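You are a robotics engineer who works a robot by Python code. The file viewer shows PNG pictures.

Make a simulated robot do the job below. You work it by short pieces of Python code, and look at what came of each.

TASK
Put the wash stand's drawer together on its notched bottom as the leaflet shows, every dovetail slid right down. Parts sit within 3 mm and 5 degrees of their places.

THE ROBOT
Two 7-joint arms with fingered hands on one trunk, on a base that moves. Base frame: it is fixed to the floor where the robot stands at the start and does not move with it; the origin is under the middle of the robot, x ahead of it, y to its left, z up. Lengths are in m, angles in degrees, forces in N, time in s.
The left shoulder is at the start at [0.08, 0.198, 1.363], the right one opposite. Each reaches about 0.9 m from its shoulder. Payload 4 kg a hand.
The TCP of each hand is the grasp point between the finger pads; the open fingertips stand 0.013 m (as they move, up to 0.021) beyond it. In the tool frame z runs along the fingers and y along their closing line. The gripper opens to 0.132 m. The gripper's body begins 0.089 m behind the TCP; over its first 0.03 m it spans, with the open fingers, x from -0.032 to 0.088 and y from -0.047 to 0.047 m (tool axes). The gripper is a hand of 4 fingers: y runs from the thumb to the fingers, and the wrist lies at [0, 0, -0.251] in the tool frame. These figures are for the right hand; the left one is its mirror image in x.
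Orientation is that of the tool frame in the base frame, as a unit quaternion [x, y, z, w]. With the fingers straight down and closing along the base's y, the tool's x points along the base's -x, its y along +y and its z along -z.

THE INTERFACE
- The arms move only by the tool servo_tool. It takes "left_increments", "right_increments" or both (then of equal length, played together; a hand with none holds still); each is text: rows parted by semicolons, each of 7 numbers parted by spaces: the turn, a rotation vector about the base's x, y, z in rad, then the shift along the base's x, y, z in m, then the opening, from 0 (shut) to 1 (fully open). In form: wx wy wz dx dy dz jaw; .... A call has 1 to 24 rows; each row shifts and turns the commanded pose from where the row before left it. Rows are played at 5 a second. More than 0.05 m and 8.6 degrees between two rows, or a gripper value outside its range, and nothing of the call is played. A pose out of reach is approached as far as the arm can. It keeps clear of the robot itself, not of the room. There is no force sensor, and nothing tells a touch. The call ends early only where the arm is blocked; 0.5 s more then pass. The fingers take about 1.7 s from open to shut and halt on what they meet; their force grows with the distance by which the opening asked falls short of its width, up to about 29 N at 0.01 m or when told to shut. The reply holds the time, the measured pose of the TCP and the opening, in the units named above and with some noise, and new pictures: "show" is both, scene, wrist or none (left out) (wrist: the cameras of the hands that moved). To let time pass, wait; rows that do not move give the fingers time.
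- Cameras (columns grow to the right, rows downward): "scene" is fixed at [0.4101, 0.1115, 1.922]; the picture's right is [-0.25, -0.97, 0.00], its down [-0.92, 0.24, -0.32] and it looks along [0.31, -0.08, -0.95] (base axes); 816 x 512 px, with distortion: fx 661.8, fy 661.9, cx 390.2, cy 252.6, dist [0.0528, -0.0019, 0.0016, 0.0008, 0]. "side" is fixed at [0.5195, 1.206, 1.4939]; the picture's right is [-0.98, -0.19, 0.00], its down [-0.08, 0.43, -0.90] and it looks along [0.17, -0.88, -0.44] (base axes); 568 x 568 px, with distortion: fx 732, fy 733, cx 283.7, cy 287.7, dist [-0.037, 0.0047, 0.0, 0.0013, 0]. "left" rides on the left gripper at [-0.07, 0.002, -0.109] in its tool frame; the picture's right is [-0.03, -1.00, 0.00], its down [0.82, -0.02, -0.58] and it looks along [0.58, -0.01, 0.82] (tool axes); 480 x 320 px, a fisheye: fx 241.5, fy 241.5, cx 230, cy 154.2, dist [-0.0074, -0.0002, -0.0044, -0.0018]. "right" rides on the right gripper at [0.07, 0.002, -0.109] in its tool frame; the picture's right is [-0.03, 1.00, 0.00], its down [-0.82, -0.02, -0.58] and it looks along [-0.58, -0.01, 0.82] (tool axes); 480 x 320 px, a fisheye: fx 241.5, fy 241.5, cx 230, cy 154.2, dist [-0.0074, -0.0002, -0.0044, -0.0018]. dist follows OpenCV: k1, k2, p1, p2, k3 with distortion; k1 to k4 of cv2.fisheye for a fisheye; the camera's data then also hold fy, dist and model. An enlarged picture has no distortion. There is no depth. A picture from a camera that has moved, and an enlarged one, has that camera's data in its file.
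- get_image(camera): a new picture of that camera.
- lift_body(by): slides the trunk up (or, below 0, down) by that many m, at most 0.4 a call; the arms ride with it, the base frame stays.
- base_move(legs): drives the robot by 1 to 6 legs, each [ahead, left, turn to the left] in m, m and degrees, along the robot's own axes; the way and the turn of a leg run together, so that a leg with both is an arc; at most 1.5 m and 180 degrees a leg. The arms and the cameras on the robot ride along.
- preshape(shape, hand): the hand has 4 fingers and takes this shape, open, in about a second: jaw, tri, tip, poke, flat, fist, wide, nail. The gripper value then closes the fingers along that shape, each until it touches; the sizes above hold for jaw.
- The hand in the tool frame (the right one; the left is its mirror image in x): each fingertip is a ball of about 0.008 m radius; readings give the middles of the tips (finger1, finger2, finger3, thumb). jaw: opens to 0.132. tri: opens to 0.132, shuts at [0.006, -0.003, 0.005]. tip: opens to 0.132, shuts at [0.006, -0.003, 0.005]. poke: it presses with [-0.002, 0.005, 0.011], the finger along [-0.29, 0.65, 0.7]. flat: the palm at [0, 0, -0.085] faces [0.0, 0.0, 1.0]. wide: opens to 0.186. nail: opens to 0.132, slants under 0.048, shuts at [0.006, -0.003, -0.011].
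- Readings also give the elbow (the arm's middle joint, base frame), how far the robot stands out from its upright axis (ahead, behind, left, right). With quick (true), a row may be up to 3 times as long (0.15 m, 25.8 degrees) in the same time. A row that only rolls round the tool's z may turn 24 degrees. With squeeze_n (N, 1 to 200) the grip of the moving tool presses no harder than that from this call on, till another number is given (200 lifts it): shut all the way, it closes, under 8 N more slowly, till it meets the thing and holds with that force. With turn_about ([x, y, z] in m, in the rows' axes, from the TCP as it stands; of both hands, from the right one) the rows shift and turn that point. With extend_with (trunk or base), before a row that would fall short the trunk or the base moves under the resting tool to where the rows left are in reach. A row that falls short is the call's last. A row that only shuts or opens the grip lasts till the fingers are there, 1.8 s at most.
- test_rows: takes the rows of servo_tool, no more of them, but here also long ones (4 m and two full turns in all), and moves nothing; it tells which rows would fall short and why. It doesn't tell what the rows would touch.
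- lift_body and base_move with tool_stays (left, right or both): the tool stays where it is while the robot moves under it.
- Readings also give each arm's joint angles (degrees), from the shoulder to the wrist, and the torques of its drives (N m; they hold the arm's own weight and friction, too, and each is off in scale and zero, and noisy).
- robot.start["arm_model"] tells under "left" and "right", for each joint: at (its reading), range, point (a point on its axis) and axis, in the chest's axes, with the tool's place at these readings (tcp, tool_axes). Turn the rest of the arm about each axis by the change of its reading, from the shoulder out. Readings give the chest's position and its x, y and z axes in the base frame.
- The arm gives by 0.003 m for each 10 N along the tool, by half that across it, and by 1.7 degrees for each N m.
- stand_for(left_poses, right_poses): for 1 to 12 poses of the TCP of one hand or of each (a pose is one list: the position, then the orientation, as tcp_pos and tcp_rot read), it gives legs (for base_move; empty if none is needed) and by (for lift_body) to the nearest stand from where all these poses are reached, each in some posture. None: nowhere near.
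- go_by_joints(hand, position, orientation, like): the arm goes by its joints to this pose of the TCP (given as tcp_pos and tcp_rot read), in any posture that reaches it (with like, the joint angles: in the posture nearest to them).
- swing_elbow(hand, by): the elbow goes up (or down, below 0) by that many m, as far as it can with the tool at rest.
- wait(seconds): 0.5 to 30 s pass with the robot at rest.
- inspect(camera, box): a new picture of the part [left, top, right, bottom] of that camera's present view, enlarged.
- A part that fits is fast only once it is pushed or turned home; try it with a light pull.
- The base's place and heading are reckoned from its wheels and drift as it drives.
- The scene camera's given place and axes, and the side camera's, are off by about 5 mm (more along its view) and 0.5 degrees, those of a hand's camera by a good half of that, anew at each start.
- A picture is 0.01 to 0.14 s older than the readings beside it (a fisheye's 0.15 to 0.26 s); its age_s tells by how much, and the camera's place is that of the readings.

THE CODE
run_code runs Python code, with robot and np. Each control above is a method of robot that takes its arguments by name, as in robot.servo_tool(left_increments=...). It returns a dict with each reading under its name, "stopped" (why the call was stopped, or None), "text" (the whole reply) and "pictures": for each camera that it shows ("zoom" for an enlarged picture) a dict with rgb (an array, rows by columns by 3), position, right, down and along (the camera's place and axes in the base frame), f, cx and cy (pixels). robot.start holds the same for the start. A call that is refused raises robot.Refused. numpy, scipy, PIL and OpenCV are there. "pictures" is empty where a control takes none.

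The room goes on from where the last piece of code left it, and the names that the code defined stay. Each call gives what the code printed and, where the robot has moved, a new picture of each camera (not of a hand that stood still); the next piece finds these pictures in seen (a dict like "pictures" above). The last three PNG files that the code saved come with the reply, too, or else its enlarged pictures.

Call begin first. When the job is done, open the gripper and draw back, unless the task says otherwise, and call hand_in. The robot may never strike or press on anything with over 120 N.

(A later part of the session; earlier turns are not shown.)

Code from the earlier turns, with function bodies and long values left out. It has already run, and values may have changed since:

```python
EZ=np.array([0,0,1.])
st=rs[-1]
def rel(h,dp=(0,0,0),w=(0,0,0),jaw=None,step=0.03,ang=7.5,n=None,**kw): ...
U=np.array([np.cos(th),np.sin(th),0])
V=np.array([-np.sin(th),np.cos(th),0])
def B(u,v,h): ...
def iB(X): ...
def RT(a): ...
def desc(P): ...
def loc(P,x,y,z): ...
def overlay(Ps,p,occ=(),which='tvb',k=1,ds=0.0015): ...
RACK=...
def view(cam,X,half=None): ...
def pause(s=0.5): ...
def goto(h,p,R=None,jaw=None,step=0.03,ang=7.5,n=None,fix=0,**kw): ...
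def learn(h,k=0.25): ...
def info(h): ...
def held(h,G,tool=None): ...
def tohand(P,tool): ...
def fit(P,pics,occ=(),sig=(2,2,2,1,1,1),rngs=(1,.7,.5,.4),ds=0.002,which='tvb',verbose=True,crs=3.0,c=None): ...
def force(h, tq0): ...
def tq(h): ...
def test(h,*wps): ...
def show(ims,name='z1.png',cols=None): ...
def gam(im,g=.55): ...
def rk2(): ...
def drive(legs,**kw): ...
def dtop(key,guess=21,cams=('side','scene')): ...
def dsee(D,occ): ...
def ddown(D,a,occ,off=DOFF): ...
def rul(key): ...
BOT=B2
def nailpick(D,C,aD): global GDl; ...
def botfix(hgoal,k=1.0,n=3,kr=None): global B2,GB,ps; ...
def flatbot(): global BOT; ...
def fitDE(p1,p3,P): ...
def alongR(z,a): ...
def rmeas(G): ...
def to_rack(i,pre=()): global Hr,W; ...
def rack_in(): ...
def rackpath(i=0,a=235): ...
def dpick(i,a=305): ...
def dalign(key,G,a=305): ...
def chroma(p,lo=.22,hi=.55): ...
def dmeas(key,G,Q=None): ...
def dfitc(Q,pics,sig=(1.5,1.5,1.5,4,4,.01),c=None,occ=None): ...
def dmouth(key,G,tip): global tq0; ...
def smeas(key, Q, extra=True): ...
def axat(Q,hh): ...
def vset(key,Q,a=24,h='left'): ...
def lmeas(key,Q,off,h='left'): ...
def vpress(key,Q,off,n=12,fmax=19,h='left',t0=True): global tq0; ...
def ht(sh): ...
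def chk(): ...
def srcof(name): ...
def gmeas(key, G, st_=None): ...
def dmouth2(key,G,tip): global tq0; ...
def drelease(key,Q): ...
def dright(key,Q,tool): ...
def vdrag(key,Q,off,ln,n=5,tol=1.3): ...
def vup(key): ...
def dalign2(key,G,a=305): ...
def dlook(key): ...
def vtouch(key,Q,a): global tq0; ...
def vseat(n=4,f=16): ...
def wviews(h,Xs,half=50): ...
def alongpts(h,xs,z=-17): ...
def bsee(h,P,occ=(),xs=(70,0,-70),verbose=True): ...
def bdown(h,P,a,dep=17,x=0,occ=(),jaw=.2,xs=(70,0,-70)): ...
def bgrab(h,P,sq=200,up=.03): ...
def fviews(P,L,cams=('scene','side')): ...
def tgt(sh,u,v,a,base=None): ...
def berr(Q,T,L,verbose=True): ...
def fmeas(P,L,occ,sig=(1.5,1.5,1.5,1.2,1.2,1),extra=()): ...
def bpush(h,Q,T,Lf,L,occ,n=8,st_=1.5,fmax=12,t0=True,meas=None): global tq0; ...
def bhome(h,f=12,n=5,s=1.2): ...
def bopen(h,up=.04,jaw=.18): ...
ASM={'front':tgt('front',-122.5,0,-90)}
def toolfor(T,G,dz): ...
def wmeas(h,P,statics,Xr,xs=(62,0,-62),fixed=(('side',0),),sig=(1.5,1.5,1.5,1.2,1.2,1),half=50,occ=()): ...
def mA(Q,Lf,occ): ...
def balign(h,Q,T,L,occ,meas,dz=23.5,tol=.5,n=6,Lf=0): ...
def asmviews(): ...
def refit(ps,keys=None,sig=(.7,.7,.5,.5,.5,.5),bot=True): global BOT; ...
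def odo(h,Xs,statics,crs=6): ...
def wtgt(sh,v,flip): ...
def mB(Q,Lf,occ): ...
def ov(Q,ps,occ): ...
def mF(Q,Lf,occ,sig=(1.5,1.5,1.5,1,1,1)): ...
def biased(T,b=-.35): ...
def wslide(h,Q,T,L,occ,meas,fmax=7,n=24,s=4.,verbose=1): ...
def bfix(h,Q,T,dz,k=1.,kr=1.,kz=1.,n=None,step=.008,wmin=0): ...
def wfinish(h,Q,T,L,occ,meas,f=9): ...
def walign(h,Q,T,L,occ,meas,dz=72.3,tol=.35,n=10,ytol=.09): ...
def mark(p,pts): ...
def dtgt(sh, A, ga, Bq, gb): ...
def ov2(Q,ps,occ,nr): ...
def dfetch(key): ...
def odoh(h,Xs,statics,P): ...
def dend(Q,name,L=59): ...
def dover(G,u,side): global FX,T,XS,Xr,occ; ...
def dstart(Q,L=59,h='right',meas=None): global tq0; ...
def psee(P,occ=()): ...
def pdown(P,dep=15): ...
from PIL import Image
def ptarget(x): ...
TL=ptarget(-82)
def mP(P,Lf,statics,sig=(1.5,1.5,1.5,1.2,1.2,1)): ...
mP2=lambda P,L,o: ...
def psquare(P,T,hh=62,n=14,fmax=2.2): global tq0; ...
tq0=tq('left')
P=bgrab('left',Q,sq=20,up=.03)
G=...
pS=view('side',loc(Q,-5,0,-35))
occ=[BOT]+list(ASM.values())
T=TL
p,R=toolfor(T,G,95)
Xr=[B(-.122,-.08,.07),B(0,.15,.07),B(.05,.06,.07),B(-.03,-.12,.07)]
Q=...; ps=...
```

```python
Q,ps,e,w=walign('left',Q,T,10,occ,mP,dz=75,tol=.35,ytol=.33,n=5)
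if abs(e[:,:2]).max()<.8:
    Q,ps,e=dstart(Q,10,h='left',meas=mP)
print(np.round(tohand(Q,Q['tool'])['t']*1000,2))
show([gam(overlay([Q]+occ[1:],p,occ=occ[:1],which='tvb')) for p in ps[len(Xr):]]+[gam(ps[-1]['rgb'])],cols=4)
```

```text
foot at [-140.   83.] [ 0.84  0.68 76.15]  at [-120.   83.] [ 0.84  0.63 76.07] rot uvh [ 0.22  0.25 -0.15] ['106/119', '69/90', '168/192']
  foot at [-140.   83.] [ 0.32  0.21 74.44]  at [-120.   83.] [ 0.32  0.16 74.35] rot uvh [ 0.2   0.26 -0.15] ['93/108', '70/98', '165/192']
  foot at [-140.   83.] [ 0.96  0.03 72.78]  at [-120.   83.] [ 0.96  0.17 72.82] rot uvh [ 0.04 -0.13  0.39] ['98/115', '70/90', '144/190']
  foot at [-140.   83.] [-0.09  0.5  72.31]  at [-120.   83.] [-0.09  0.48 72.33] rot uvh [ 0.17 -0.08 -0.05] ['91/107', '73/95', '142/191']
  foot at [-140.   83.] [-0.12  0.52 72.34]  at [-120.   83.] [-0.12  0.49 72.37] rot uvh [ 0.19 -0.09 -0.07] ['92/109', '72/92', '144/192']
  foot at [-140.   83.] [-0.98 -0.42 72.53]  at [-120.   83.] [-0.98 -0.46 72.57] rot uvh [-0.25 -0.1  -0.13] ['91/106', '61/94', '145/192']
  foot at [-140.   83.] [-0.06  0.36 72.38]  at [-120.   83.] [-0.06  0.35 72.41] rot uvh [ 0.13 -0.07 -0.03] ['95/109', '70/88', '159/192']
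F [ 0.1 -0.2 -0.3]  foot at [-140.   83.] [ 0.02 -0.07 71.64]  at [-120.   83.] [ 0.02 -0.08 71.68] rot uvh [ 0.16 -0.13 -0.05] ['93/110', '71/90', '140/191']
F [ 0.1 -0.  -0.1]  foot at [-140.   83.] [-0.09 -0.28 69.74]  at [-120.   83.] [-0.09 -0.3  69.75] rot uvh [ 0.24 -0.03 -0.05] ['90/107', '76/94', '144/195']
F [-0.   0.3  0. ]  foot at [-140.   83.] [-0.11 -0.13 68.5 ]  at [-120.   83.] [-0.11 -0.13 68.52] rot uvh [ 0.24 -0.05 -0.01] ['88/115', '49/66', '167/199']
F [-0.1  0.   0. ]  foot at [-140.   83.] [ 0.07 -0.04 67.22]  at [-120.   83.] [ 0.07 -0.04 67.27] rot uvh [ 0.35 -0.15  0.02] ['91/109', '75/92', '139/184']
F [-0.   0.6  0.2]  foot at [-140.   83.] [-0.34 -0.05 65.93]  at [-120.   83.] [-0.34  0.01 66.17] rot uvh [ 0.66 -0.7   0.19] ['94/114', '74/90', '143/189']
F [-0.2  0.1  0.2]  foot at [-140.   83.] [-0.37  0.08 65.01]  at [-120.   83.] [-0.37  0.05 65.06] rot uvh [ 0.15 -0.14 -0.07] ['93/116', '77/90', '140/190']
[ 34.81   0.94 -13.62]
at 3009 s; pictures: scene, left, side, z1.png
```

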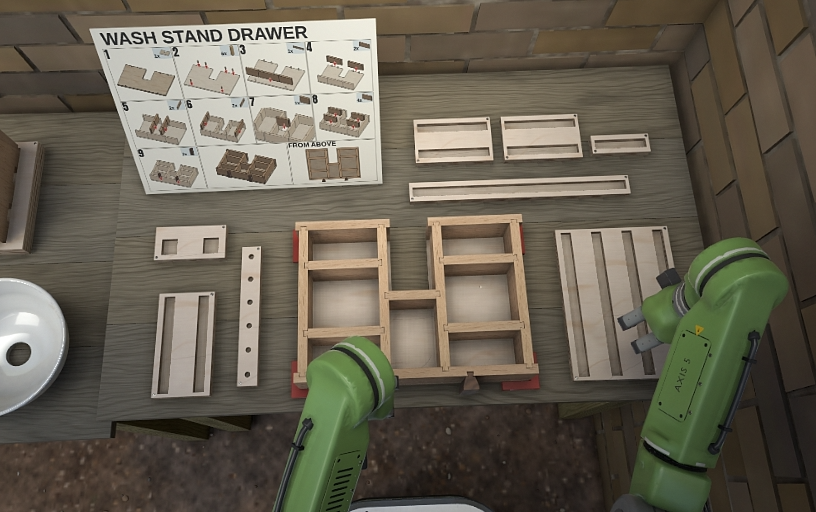

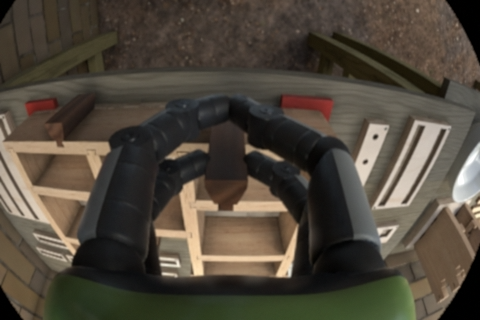

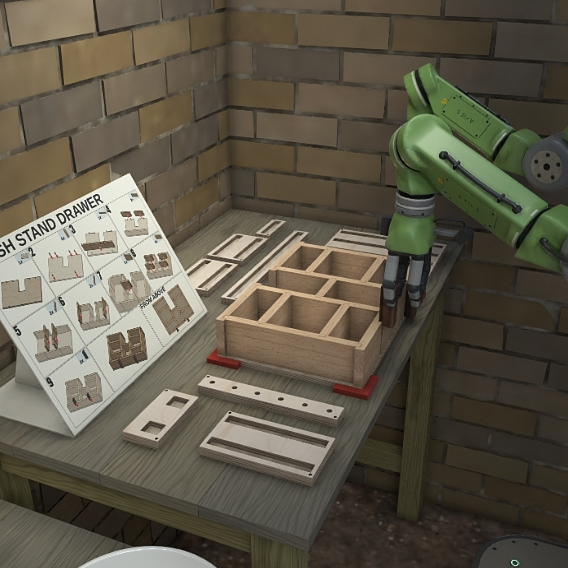

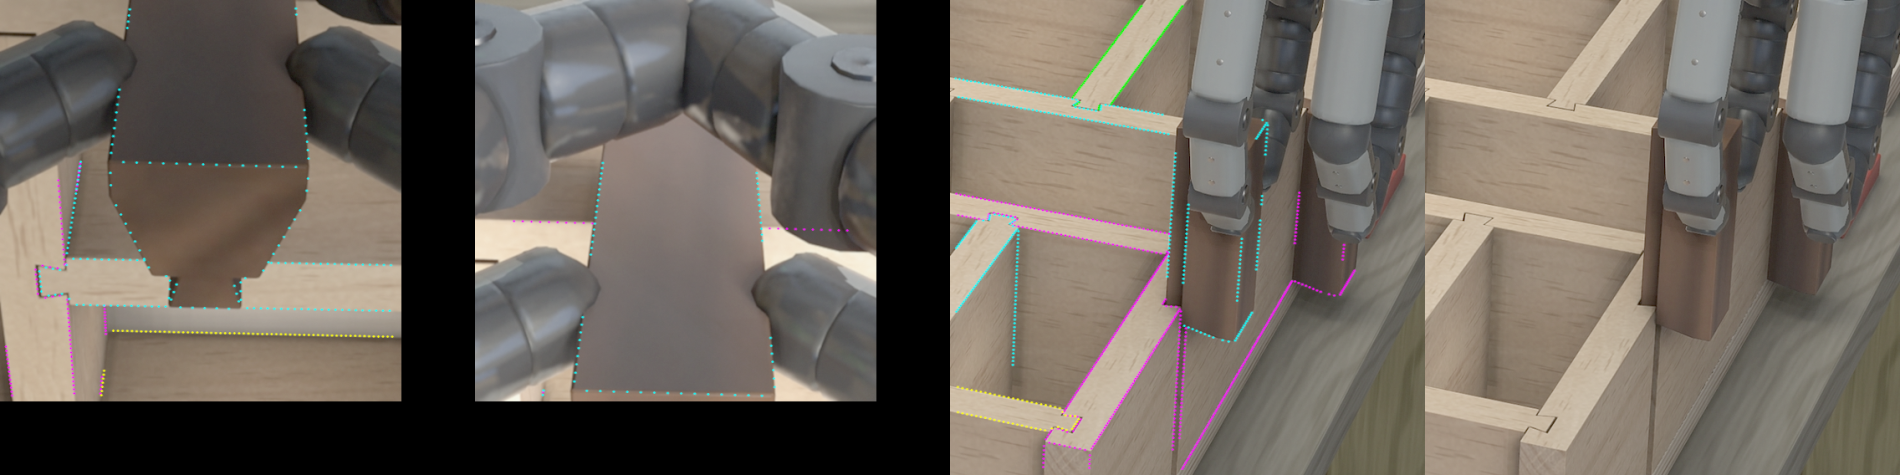

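```python
mP3=lambda P,L,o: mP(P,L,o,sig=(1,1,1.5,.4,.4,.7))
Q,ps,e,w,F=wslide('left',Q,T,10,occ,mP3,n=22)
print(np.round(tohand(Q,Q['tool'])['t']*1000,2));info('left')
show([gam(overlay([Q]+occ[1:],p,occ=occ[:1],which='tvb')) for p in ps[len(Xr):]]+[gam(ps[-1]['rgb'])],cols=4)
```

```text
F [ 0.3  0.4 -0. ] [-0.11 -0.01 60.48] [-0.11  0.01 60.73] rot [ 0.55 -0.7   0.08]
F [0.3 0.5 0.1] [ 0.06 -0.02 56.29] [ 0.06  0.02 56.54] rot [ 0.53 -0.72  0.12]
F [0.  0.4 0.6] [-0.12  0.04 52.32] [-0.12  0.07 52.53] rot [ 0.4  -0.61  0.09]
F [-0.5 -0.2  0.8] [-0.25  0.06 49.13] [-0.25  0.01 49.28] rot [ 0.04 -0.42 -0.17]
F [0.  0.5 0.7] [-0.02 -0.09 45.4 ] [-0.02 -0.04 45.69] rot [ 0.35 -0.84  0.14]
F [-0.5  1.4  0.8] [ 0.19 -0.08 40.63] [ 0.19  0.02 40.7 ] rot [ 0.54 -0.2   0.28]
F [-0.1  0.6  0.5] [ 0.12 -0.06 36.95] [ 0.12 -0.05 36.98] rot [ 0.38 -0.09  0.02]
F [-0.3  1.6  1.2] [ 0.04 -0.02 32.89] [ 0.04  0.06 32.95] rot [ 0.37 -0.18  0.24]
F [0.1 0.7 0.8] [ 0.2  -0.14 29.37] [ 0.2  -0.1  29.45] rot [ 0.31 -0.24  0.11]
F [-0.2  1.7  2.1] [-0.03 -0.19 25.5 ] [-0.04 -0.07 25.83] rot [ 0.18 -0.94  0.35]
F [-0.1 -0.2  0.8] [ 0.22  0.06 20.96] [ 0.22  0.   21.15] rot [ 0.11 -0.53 -0.16]
F [-0.   0.4  0.7] [-0.08 -0.03 16.98] [-0.08 -0.07 17.04] rot [ 0.13 -0.16 -0.12]
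F [-0.   1.   1.3] [ 0.08 -0.21 13.39] [ 0.08 -0.13 13.53] rot [-0.   -0.38  0.23]
F [-0.2 -0.6  1.4] [0.15 0.13 9.83] [ 0.15  0.07 10.01] rot [-0.01 -0.51 -0.19]
F [-0.3 -0.9  1.6] [0.2  0.19 5.08] [0.2  0.03 5.35] rot [ 0.05 -0.79 -0.48]
F [-0.4 -1.5  2.3] [0.19 0.27 2.45] [0.19 0.   2.73] rot [ 0.07 -0.8  -0.77]
F [-0.4 -1.1  2.5] [0.21 0.31 1.1 ] [0.2  0.   1.38] rot [ 0.04 -0.78 -0.89]
F [-0.8 -0.4  4.8] [0.07 0.09 0.65] [0.07 0.01 1.03] rot [-0.01 -1.08 -0.24]
F [-0.9 -0.2  7.5] [ 0.1   0.21 -0.03] [0.09 0.08 0.35] rot [ 0.05 -1.1  -0.39]
[ 34.3    1.01 -14.57]
left uvh [-164.6   81.9   54.5] yaw 0.24 lean 1.29 -0.21 err [ 1.3 -0.6  1.7] [-0.37 -0.12  0.07] w 0.0053 q [-20.5, -22.8, 37.5, 89.6, 133.2, 129.1, 64.2] chest 1.4062999999999999
at 3035 s; pictures: scene, left, side, z1.png
```

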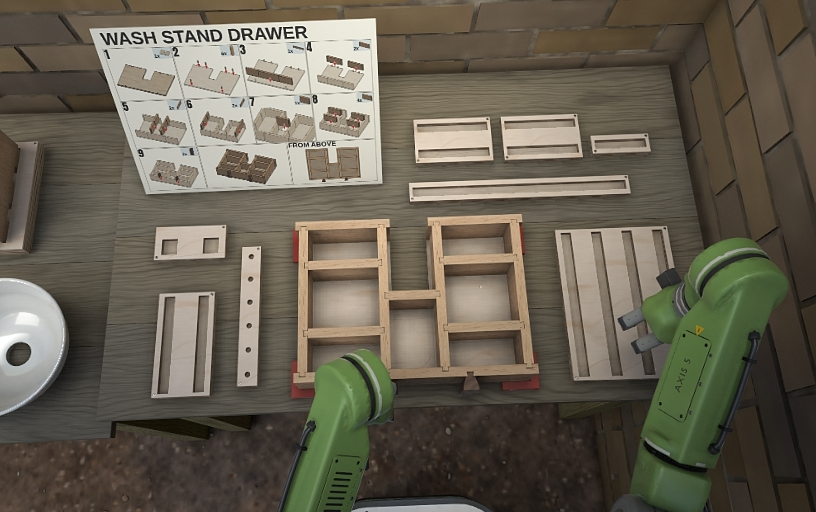

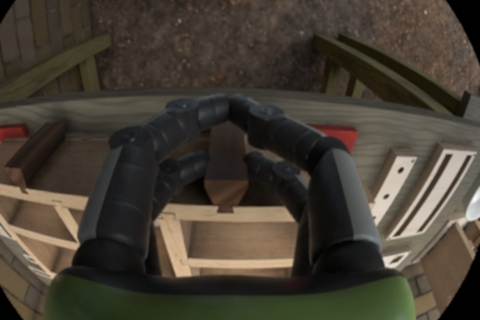

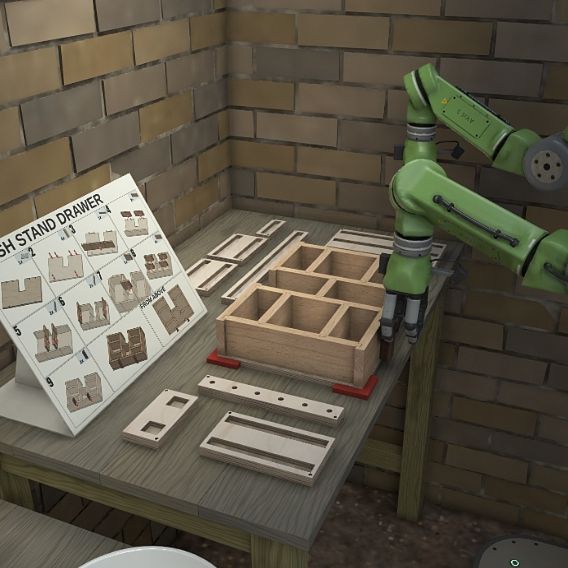

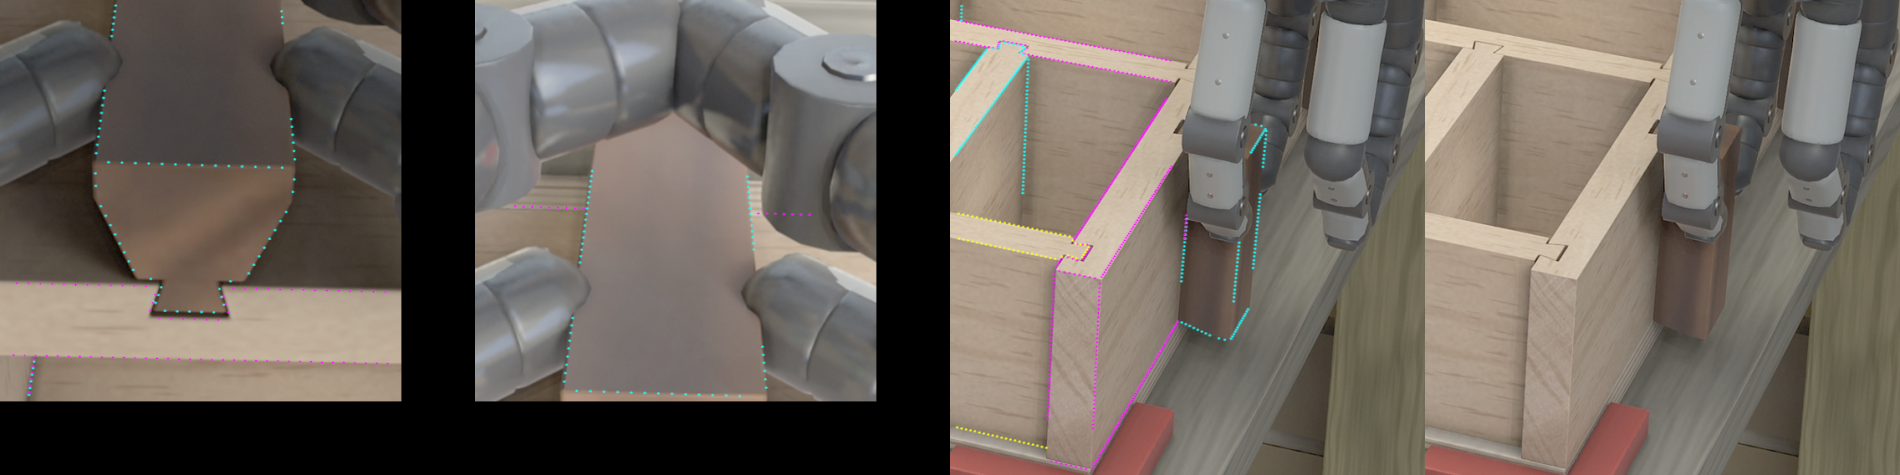

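```python
rel('left',EZ*.003,n=3);pause();print(force('left',tq0))
rel('left',jaw=.2,n=8);pause();rel('left',jaw=.3,n=4);pause()
rel('left',-U*.004+EZ*.008,n=3);rel('left',EZ*.06,step=.012);pause();info('left')
for k in range(2):
    Q,ps=mP(Q,0,occ,sig=(1,1,1,.7,.7,2));e,w=berr(Q,T,10)
show([gam(overlay([Q]+occ[1:],p,occ=occ[:1],which='tvb')) for p in ps[len(Xr):]]+[gam(ps[-3]['rgb'])],cols=4)
PL=Q
```

```text
[0.1126 0.4453 0.9957]
left uvh [-170.6   81.8  125. ] yaw 0.24 lean 1.16 -0.11 err [-0.7 -0.7  1.2] [-0.27  0.    0.08] w 0.0387 q [-21.0, -28.8, 52.6, 90.0, 119.9, 147.3, 51.4] chest 1.4062999999999999
  foot at [-140.   83.] [-0.22  0.74  0.03]  at [-120.   83.] [-0.26 -0.41  0.1 ] rot uvh [-0.17 -0.2  -3.32] ['167/195', '170/188', '243/274']
  foot at [-140.   83.] [-0.23  0.74  0.04]  at [-120.   83.] [-0.26 -0.42  0.11] rot uvh [-0.19 -0.19 -3.33] ['157/186', '171/188', '244/274']
at 3044 s; pictures: scene, left, side, z1.png
```

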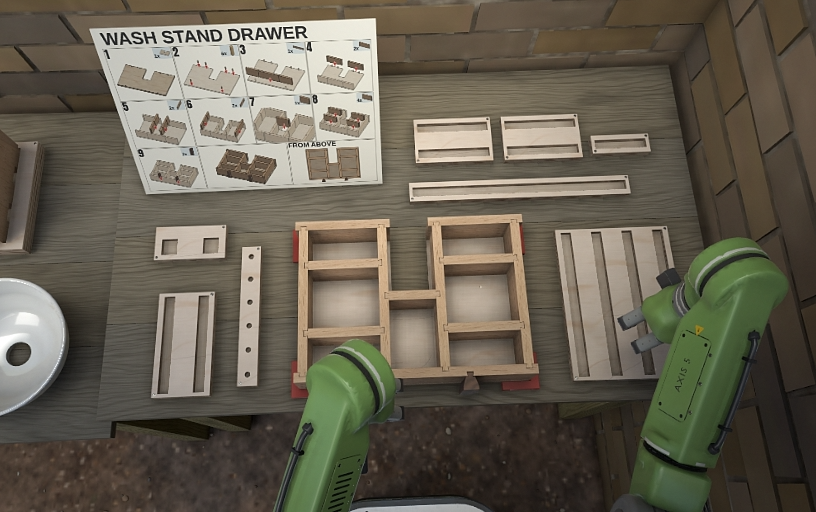

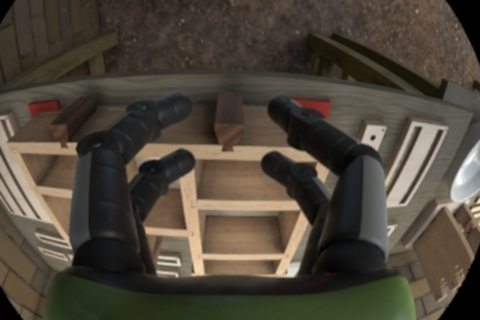

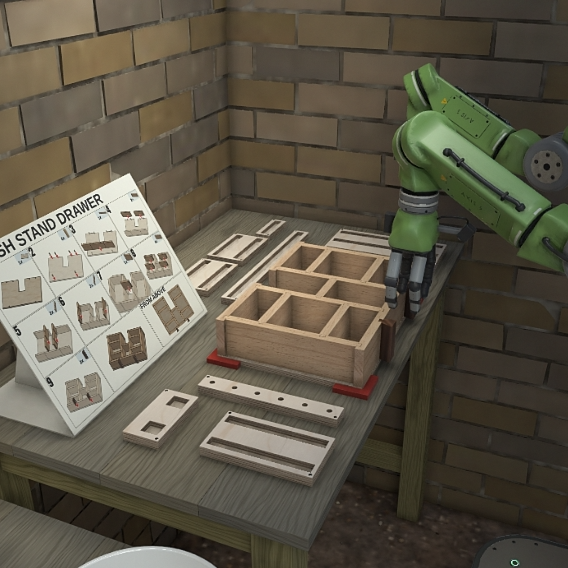

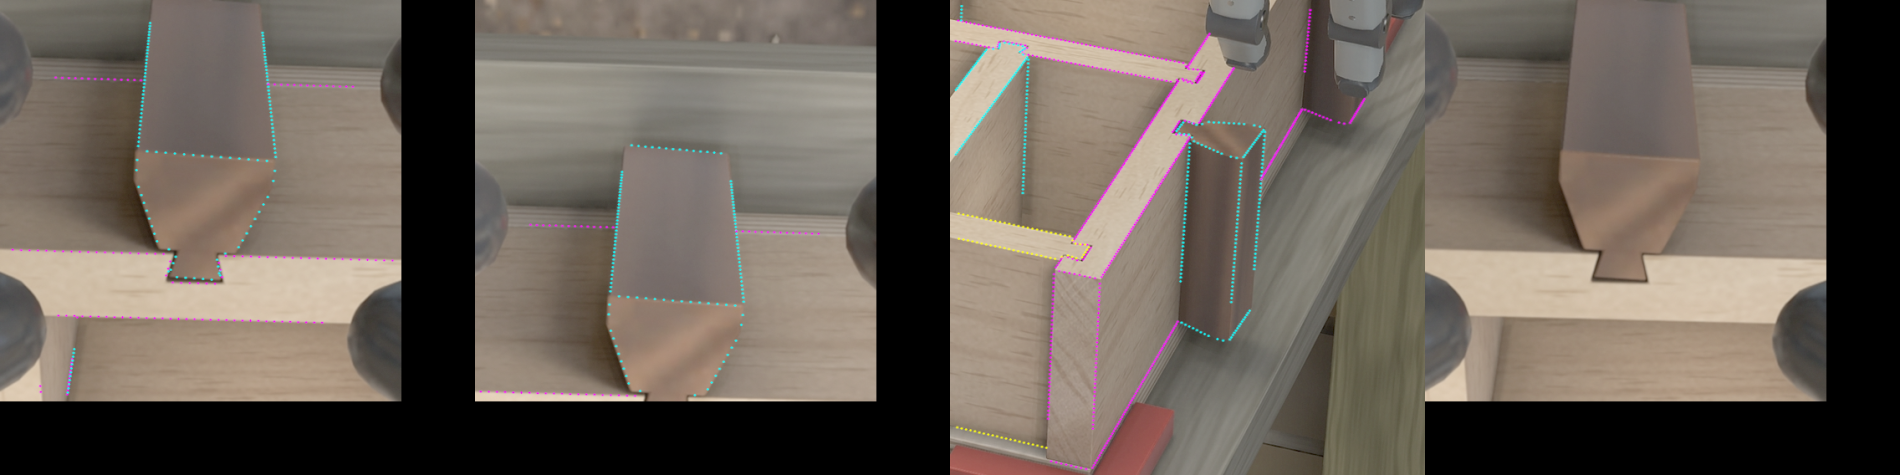

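```python
Q,ps=psquare(PL,TL);berr(Q,T,10);info('left')
tp=iB(Q['tool'][0])*1000
rel('left',V*(82.4-tp[1])/1000*.8+U*(-181-tp[0])/1000*.8,n=3);pause();tq0=tq('left')
for k in range(11):
    rel('left',U*.001,n=2);pause();F=force('left',tq0)
    Q,ps=mP(Q,0,occ,sig=(1,1,1,.5,.5,2));print('F',np.round(F,1),np.round(iB(Q['tool'][0])*1000,1),end='');e,w=berr(Q,T,10)
    if F[0]<-2.2 or abs(w[2])<.8: break
show([gam(overlay([Q]+occ[1:],p,occ=occ[:1],which='tvb')) for p in ps[len(Xr):]]+[gam(ps[-1]['rgb'])],cols=4)
```

```text
tool uvh [-183.5   83.1   62.8] [[-18.2, 5.8, 6.3], [17.7, 5.6, 4.3], [17.9, -6.4, 4.8], [-18.5, -4.4, 5.9]]
  foot at [-140.   83.] [-0.19  0.64 -0.2 ]  at [-120.   83.] [-0.22 -0.48 -0.08] rot uvh [-0.19 -0.34 -3.23] ['69/93', '61/70', '132/200']
left uvh [-183.    83.3   61.8] yaw 0.35 lean 0.10 0.13 err [ 0.9  0.4 -0.2] [ 0.09 -0.07  0.25] w 0.0 q [-21.6, -25.2, 38.6, 92.2, 130.6, 133.5, 62.5] chest 1.4062999999999999
F [-0.   0.1 -0.1] [-181.    82.5   63.3]  foot at [-140.   83.] [-0.24  0.8  -0.14]  at [-120.   83.] [-0.27 -0.18 -0.01] rot uvh [-0.11 -0.38 -2.82] ['59/81', '55/71', '102/195']
F [-0.2  0.2  0.2] [-180.1   82.9   63.8]  foot at [-140.   83.] [-0.22  0.85 -0.16]  at [-120.   83.] [-0.25 -0.14 -0.01] rot uvh [-0.05 -0.41 -2.83] ['50/74', '46/72', '103/194']
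F [-0.2  0.3 -0. ] [-179.1   83.4   63.4]  foot at [-140.   83.] [-0.19  0.86 -0.33]  at [-120.   83.] [-0.22 -0.26 -0.23] rot uvh [ 0.16 -0.3  -3.21] ['54/75', '57/71', '126/192']
F [-0.5  0.4  0.6] [-177.    83.3   63. ]  foot at [-140.   83.] [-0.12  0.53 -0.27]  at [-120.   83.] [-0.13 -0.12 -0.25] rot uvh [ 0.11 -0.04 -1.87] ['57/79', '62/76', '127/184']
F [-0.1 -0.2 -0.9] [-176.4   83.6   62.5]  foot at [-140.   83.] [ 0.2   0.24 -0.18]  at [-120.   83.] [ 0.2   0.2  -0.09] rot uvh [ 0.   -0.28 -0.12] ['52/72', '52/70', '90/178']
at 3057 s; pictures: scene, left, side, z1.png
```

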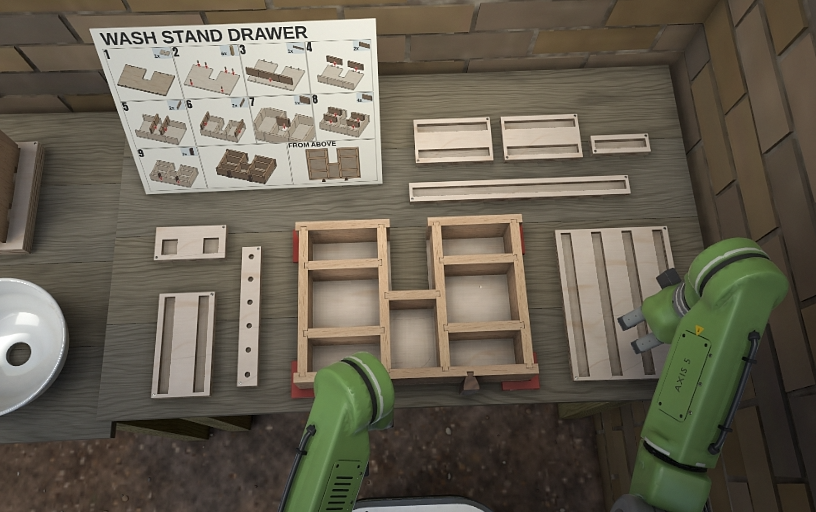

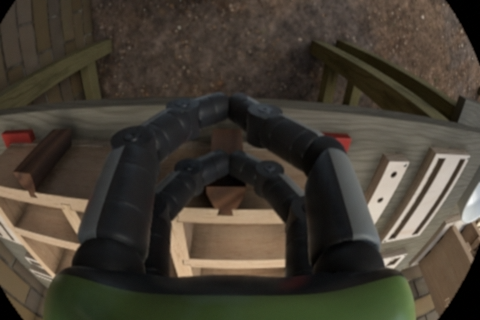

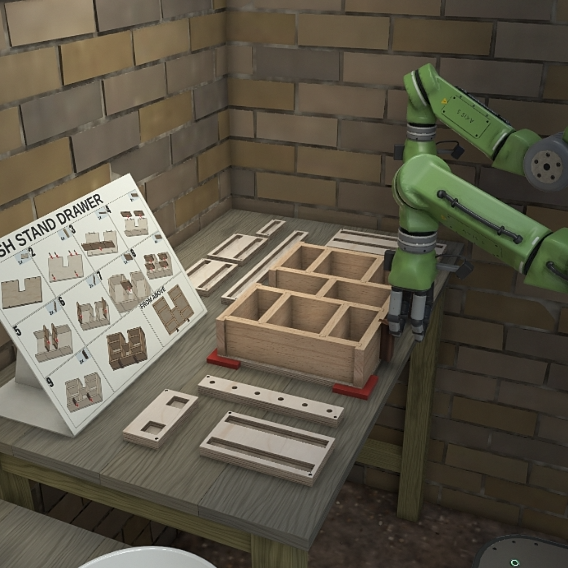

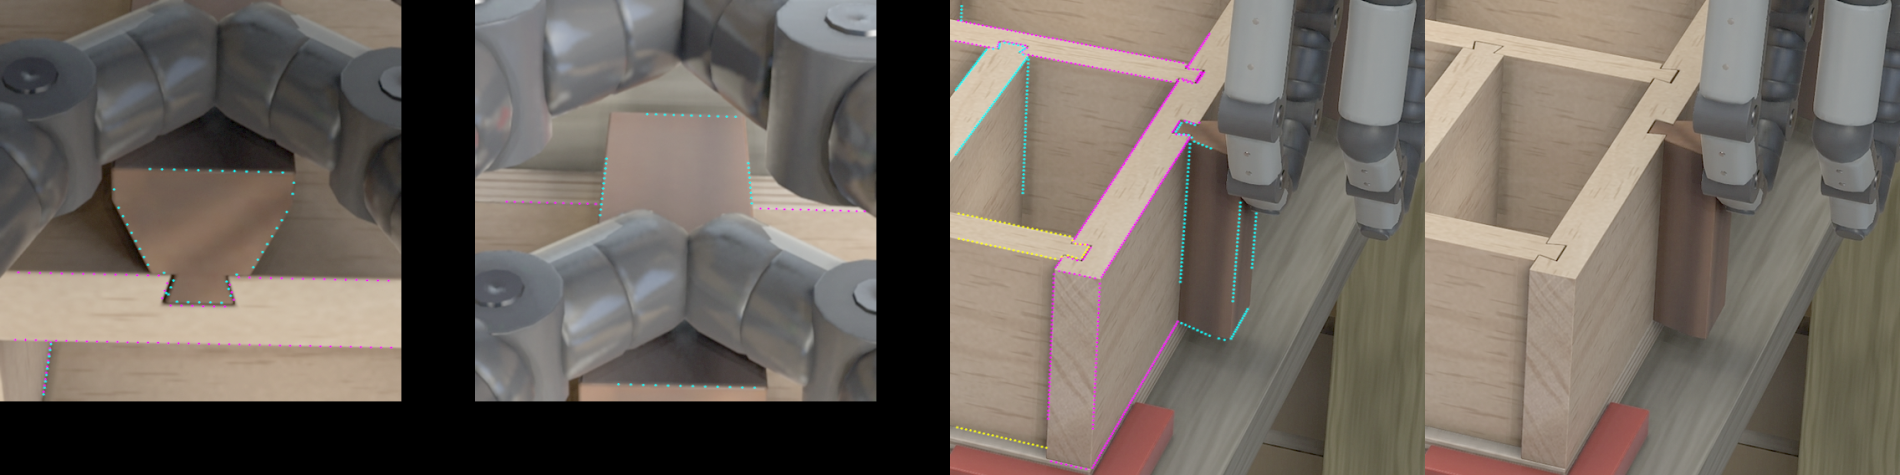

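```python
rel('left',-U*.006,n=6);rel('left',-U*.003,n=2);pause();rel('left',EZ*.06,step=.015);rel('left',U*.018,jaw=.3);pause();info('left')
for k in range(2):
    Q,ps=mP(Q,0,occ,sig=(1,1,1,.7,.7,2));e,w=berr(Q,T,10)
show([gam(overlay([Q]+occ[1:],p,occ=occ[:1],which='tvb')) for p in ps[len(Xr):]]+[gam(ps[-3]['rgb'])],cols=4)
ASM['pL']=Q
goto('left',B(-.12,.12,.17),RT(0),step=.02)
goto('left',B(-.08,.42,.18),RT(0),step=.03);pause();info('left');info('right')
```

```text
left uvh [-167.4   81.8  123.2] yaw 0.35 lean 0.10 0.13 err [ 0.5 -0.5  1.2] [ 0.09 -0.07  0.25] w 0.0391 q [-20.5, -27.2, 52.0, 88.5, 118.9, 149.0, 49.7] chest 1.4062999999999999
  foot at [-140.   83.] [ 0.19 -0.03 -0.13]  at [-120.   83.] [ 0.19 -0.23  0.08] rot uvh [-0.08 -0.61 -0.55] ['186/209', '171/188', '196/274']
  foot at [-140.   83.] [ 0.19 -0.04 -0.13]  at [-120.   83.] [ 0.19 -0.24  0.09] rot uvh [-0.08 -0.61 -0.56] ['187/209', '171/188', '196/274']
left uvh [-80.7 421.8 182.2] yaw 359.90 lean 0.00 0.00 err [-0.7  1.8  2.2] [-0.   0.  -0.1] w 0.0392 q [30.2, -5.2, 66.0, 49.2, 124.9, 141.7, 4.3] chest 1.4144999999999999
right uvh [ -76.5 -340.8  123.7] yaw 200.21 lean 0.20 -0.30 err [-1.5  1.1  1. ] [ 0.  0. -0.] w 0.0227 q [19.9, 4.5, 23.0, 86.8, 117.3, 150.9, -12.8] chest 1.4144999999999999
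at 3068 s; pictures: scene, left, side, z1.png
```

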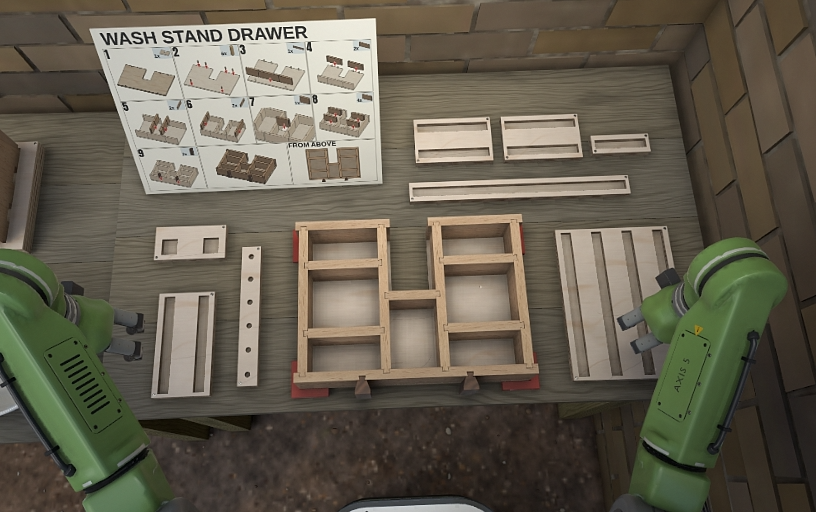

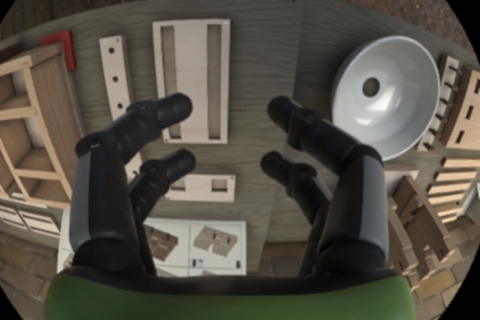

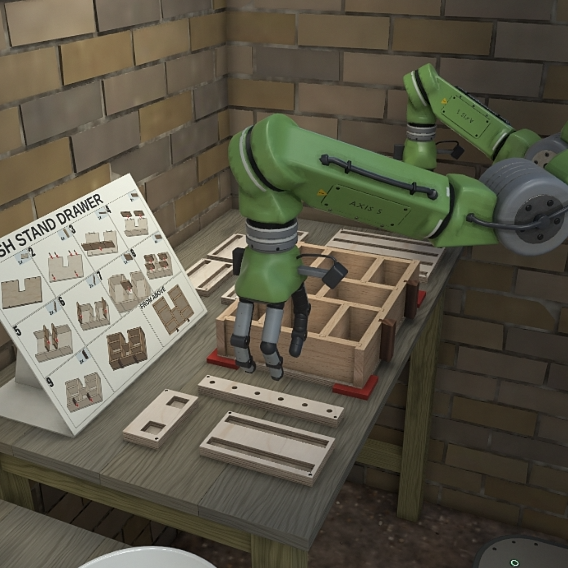

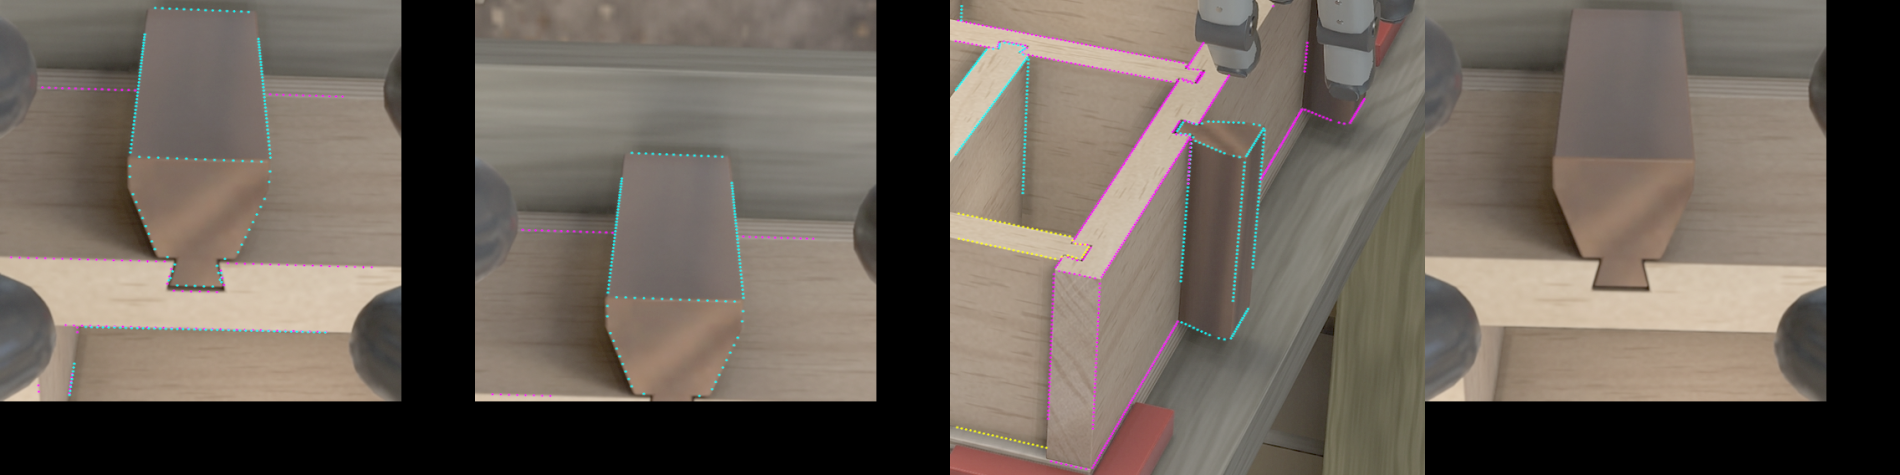

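```python
w1=(B(-.135,.5,.18),RT(45));w2=(B(-.485,.60,.17),RT(90))
if test('left',w1,w2):
    goto('left',*w1);goto('left',*w2,step=.04);pause()
rel('left',jaw=1,n=6);rel('right',EZ*.05,jaw=.7,n=6);pause(1);info('left');info('right')
ps=asmviews()+[view('scene',B(-.13,v,.04)) for v in (-.082,.082)];refit(ps)
r=robot.inspect(camera='scene',box=[270,190,560,410]);Image.fromarray(r['pictures']['zoom']['rgb']).save('f1.png')
r=robot.inspect(camera='side',box=[195,215,445,410]);Image.fromarray(r['pictures']['zoom']['rgb']).save('f2.png')
r=robot.inspect(camera='scene',box=[125,130,390,200]);Image.fromarray(r['pictures']['zoom']['rgb']).save('f3.png')
```

```text
test left [-485.  600.  170.] every row is in reach
left uvh [-485.4  600.3  172. ] yaw 89.83 lean -0.23 -0.10 err [-0.4  0.3  2. ] [-0.11  0.23 -0.17] w 0.1322 q [92.3, -16.1, 68.1, 60.5, 120.1, 147.6, 27.7] chest 1.4069999999999996
right uvh [ -76.2 -340.3  173.6] yaw 200.43 lean 0.09 -0.33 err [-1.2  1.7  0.9] [-0.03  0.11  0.23] w 0.0923 q [19.9, -3.4, 46.2, 75.8, 104.7, 164.9, -25.3] chest 1.4069999999999996
BOT top uvh [-0.01  0.5   0.  ] yaw 0.05 zlean(u,v) 0.00 0.00
front top uvh [-122.22    0.71   69.76] yaw -89.91 zlean(u,v) 0.35 0.00 [2240 2579]
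bL top uvh [122.47 109.02  70.1 ] yaw -90.05 zlean(u,v) -0.06 0.07 [653 693]
bR top uvh [ 122.61 -107.98   70.12] yaw -89.76 zlean(u,v) -0.08 0.02 [691 752]
iR top uvh [  0.08 -44.15  70.08] yaw -0.02 zlean(u,v) 0.01 -0.01 [1329 1425]
iL top uvh [ 0.08 45.59 70.09] yaw 179.84 zlean(u,v) 0.01 0.53 [1455 1587]
oR top uvh [   0.44 -171.63   70.09] yaw 0.00 zlean(u,v) 0.01 0.09 [ 947 1023]
oL top uvh [ -0.37 173.09  70.1 ] yaw 179.86 zlean(u,v) 0.01 0.18 [1388 1437]
sd top uvh [ 0.04  0.66 70.08] yaw -89.99 zlean(u,v) -0.13 -0.12 [458 578]
dRB top uvh [  55.27 -108.12   70.08] yaw -89.86 zlean(u,v) -0.12 -0.00 [735 868]
dRF top uvh [ -54.61 -107.91   69.91] yaw -89.85 zlean(u,v) 0.01 0.23 [759 871]
dLB top uvh [ 54.94 108.94  69.99] yaw -89.82 zlean(u,v) -0.19 -0.05 [ 920 1019]
dLF top uvh [-54.97 109.3   69.75] yaw -89.90 zlean(u,v) -0.01 0.20 [ 939 1072]
pR top uvh [-130.46  -81.23   69.92] yaw -0.35 zlean(u,v) -0.49 -0.14 [349 558]
pL top uvh [-130.75   82.7    69.96] yaw -0.67 zlean(u,v) -0.56 0.24 [437 583]
at 3080 s; pictures: scene, right, left, side, f1.png, f2.png, f3.png
```

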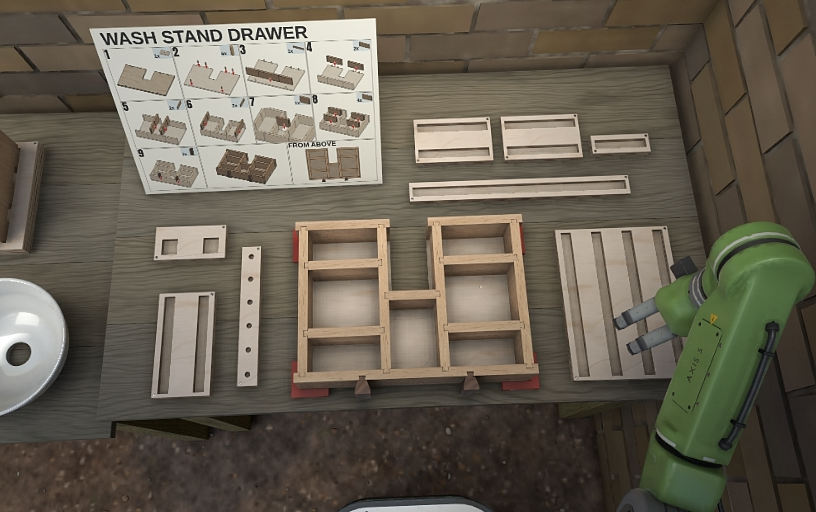

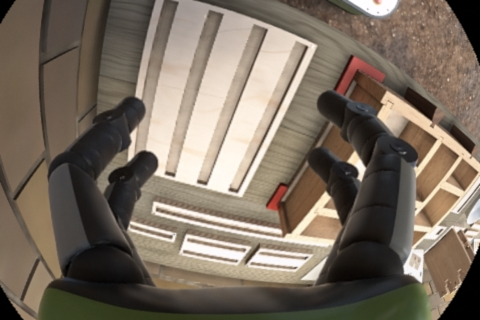

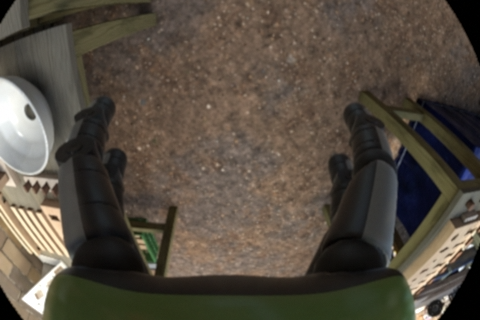

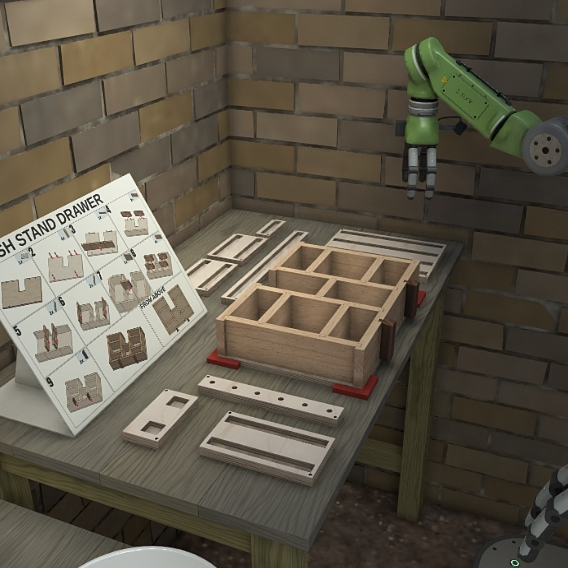

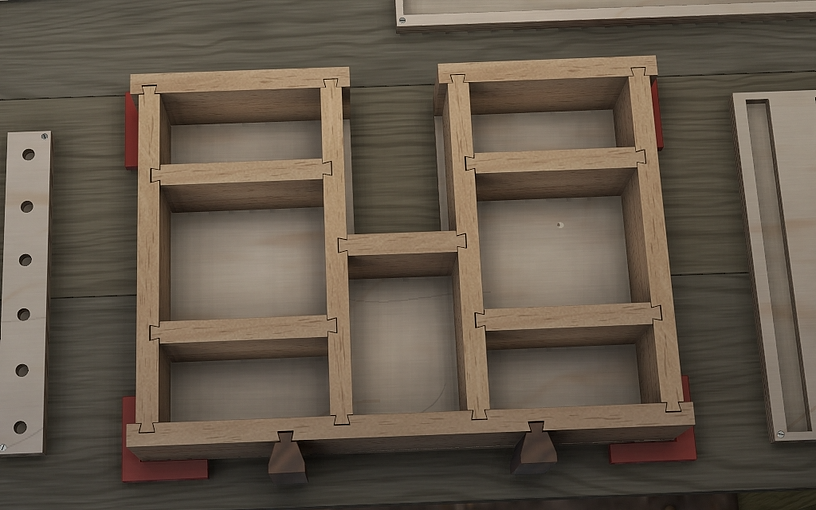

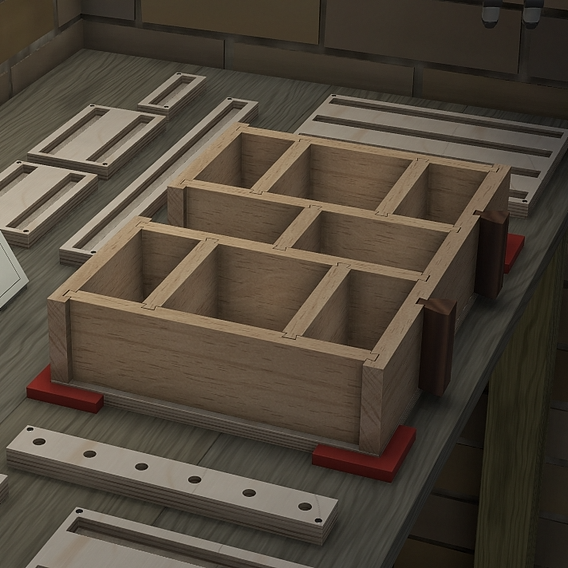

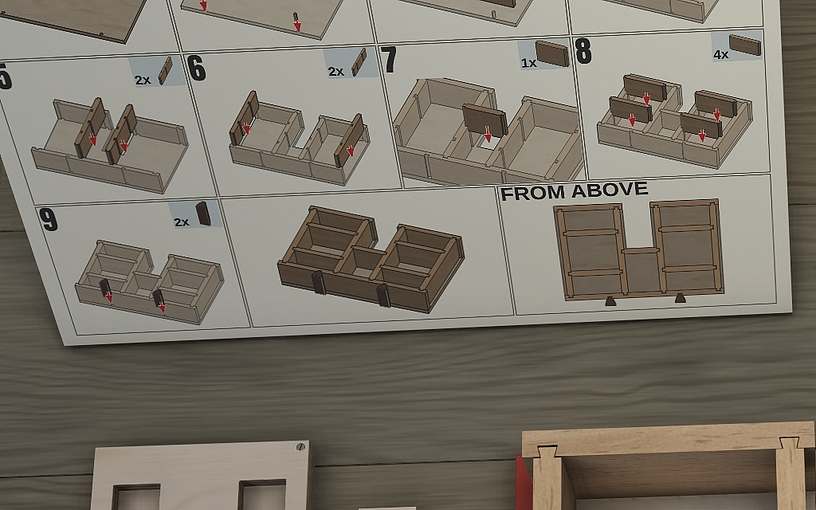

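```python
pause(10)
r=robot.inspect(camera='scene',box=[450,262,530,312]);Image.fromarray(r['pictures']['zoom']['rgb']).save('f1.png')
r=robot.inspect(camera='scene',box=[340,340,500,420]);Image.fromarray(r['pictures']['zoom']['rgb']).save('f2.png')
ps=asmviews()+[view('scene',B(-.13,v,.04)) for v in (-.082,.082)];refit(ps,keys=['front','pR','pL','bL','bR'])
```

```text
BOT top uvh [-0.01  0.5   0.  ] yaw 0.05 zlean(u,v) 0.00 0.00
front top uvh [-122.22    0.72   69.76] yaw -89.91 zlean(u,v) 0.35 0.00 [2249 2577]
pR top uvh [-130.44  -81.17   69.91] yaw -0.12 zlean(u,v) -0.47 -0.16 [332 558]
pL top uvh [-130.75   82.7    69.96] yaw -0.69 zlean(u,v) -0.55 0.24 [433 583]
bL top uvh [122.47 109.02  70.09] yaw -90.05 zlean(u,v) -0.06 0.07 [655 693]
bR top uvh [ 122.61 -107.98   70.12] yaw -89.76 zlean(u,v) -0.08 0.02 [687 752]
at 3090 s; pictures: scene, side, f1.png, f2.png
```

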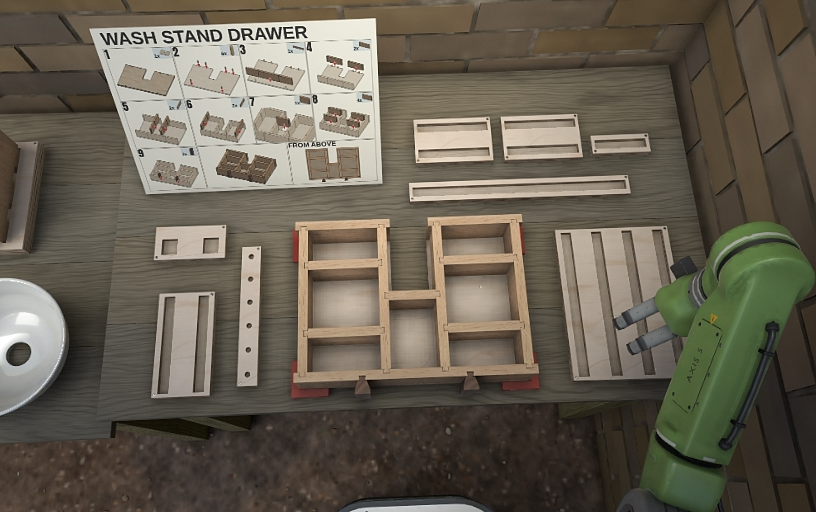

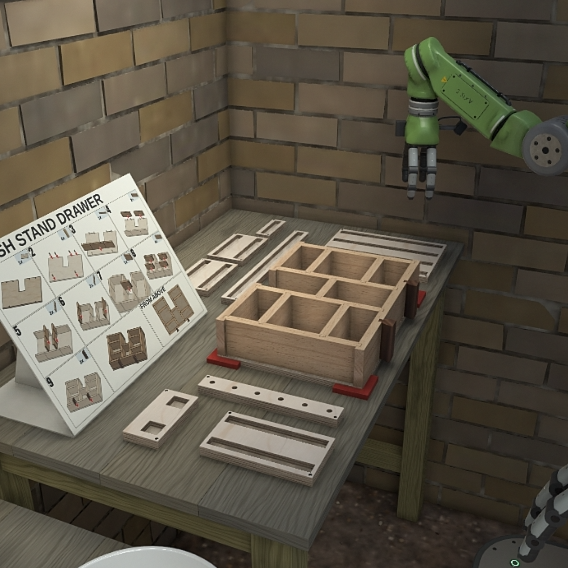

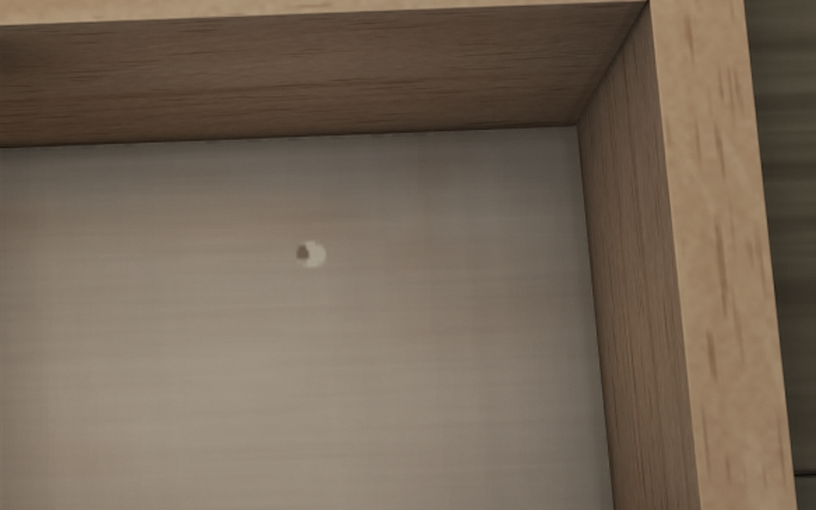

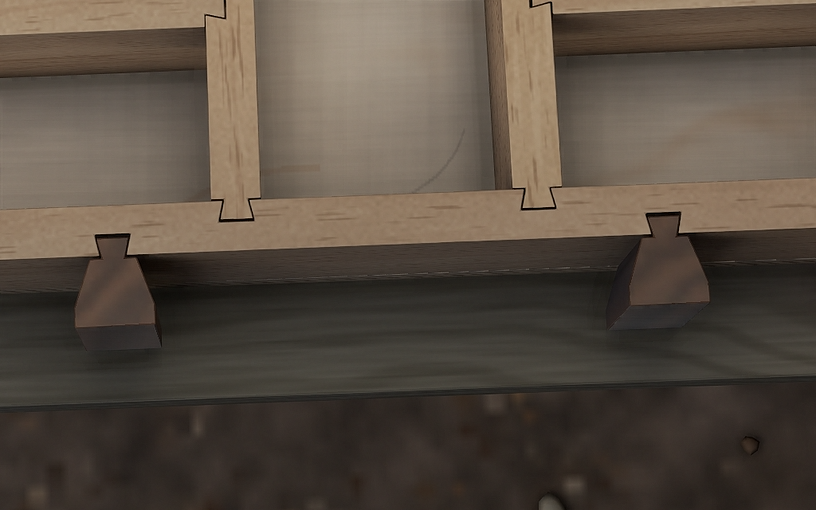

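Request:
hand_in()

```text
Handed in.
```

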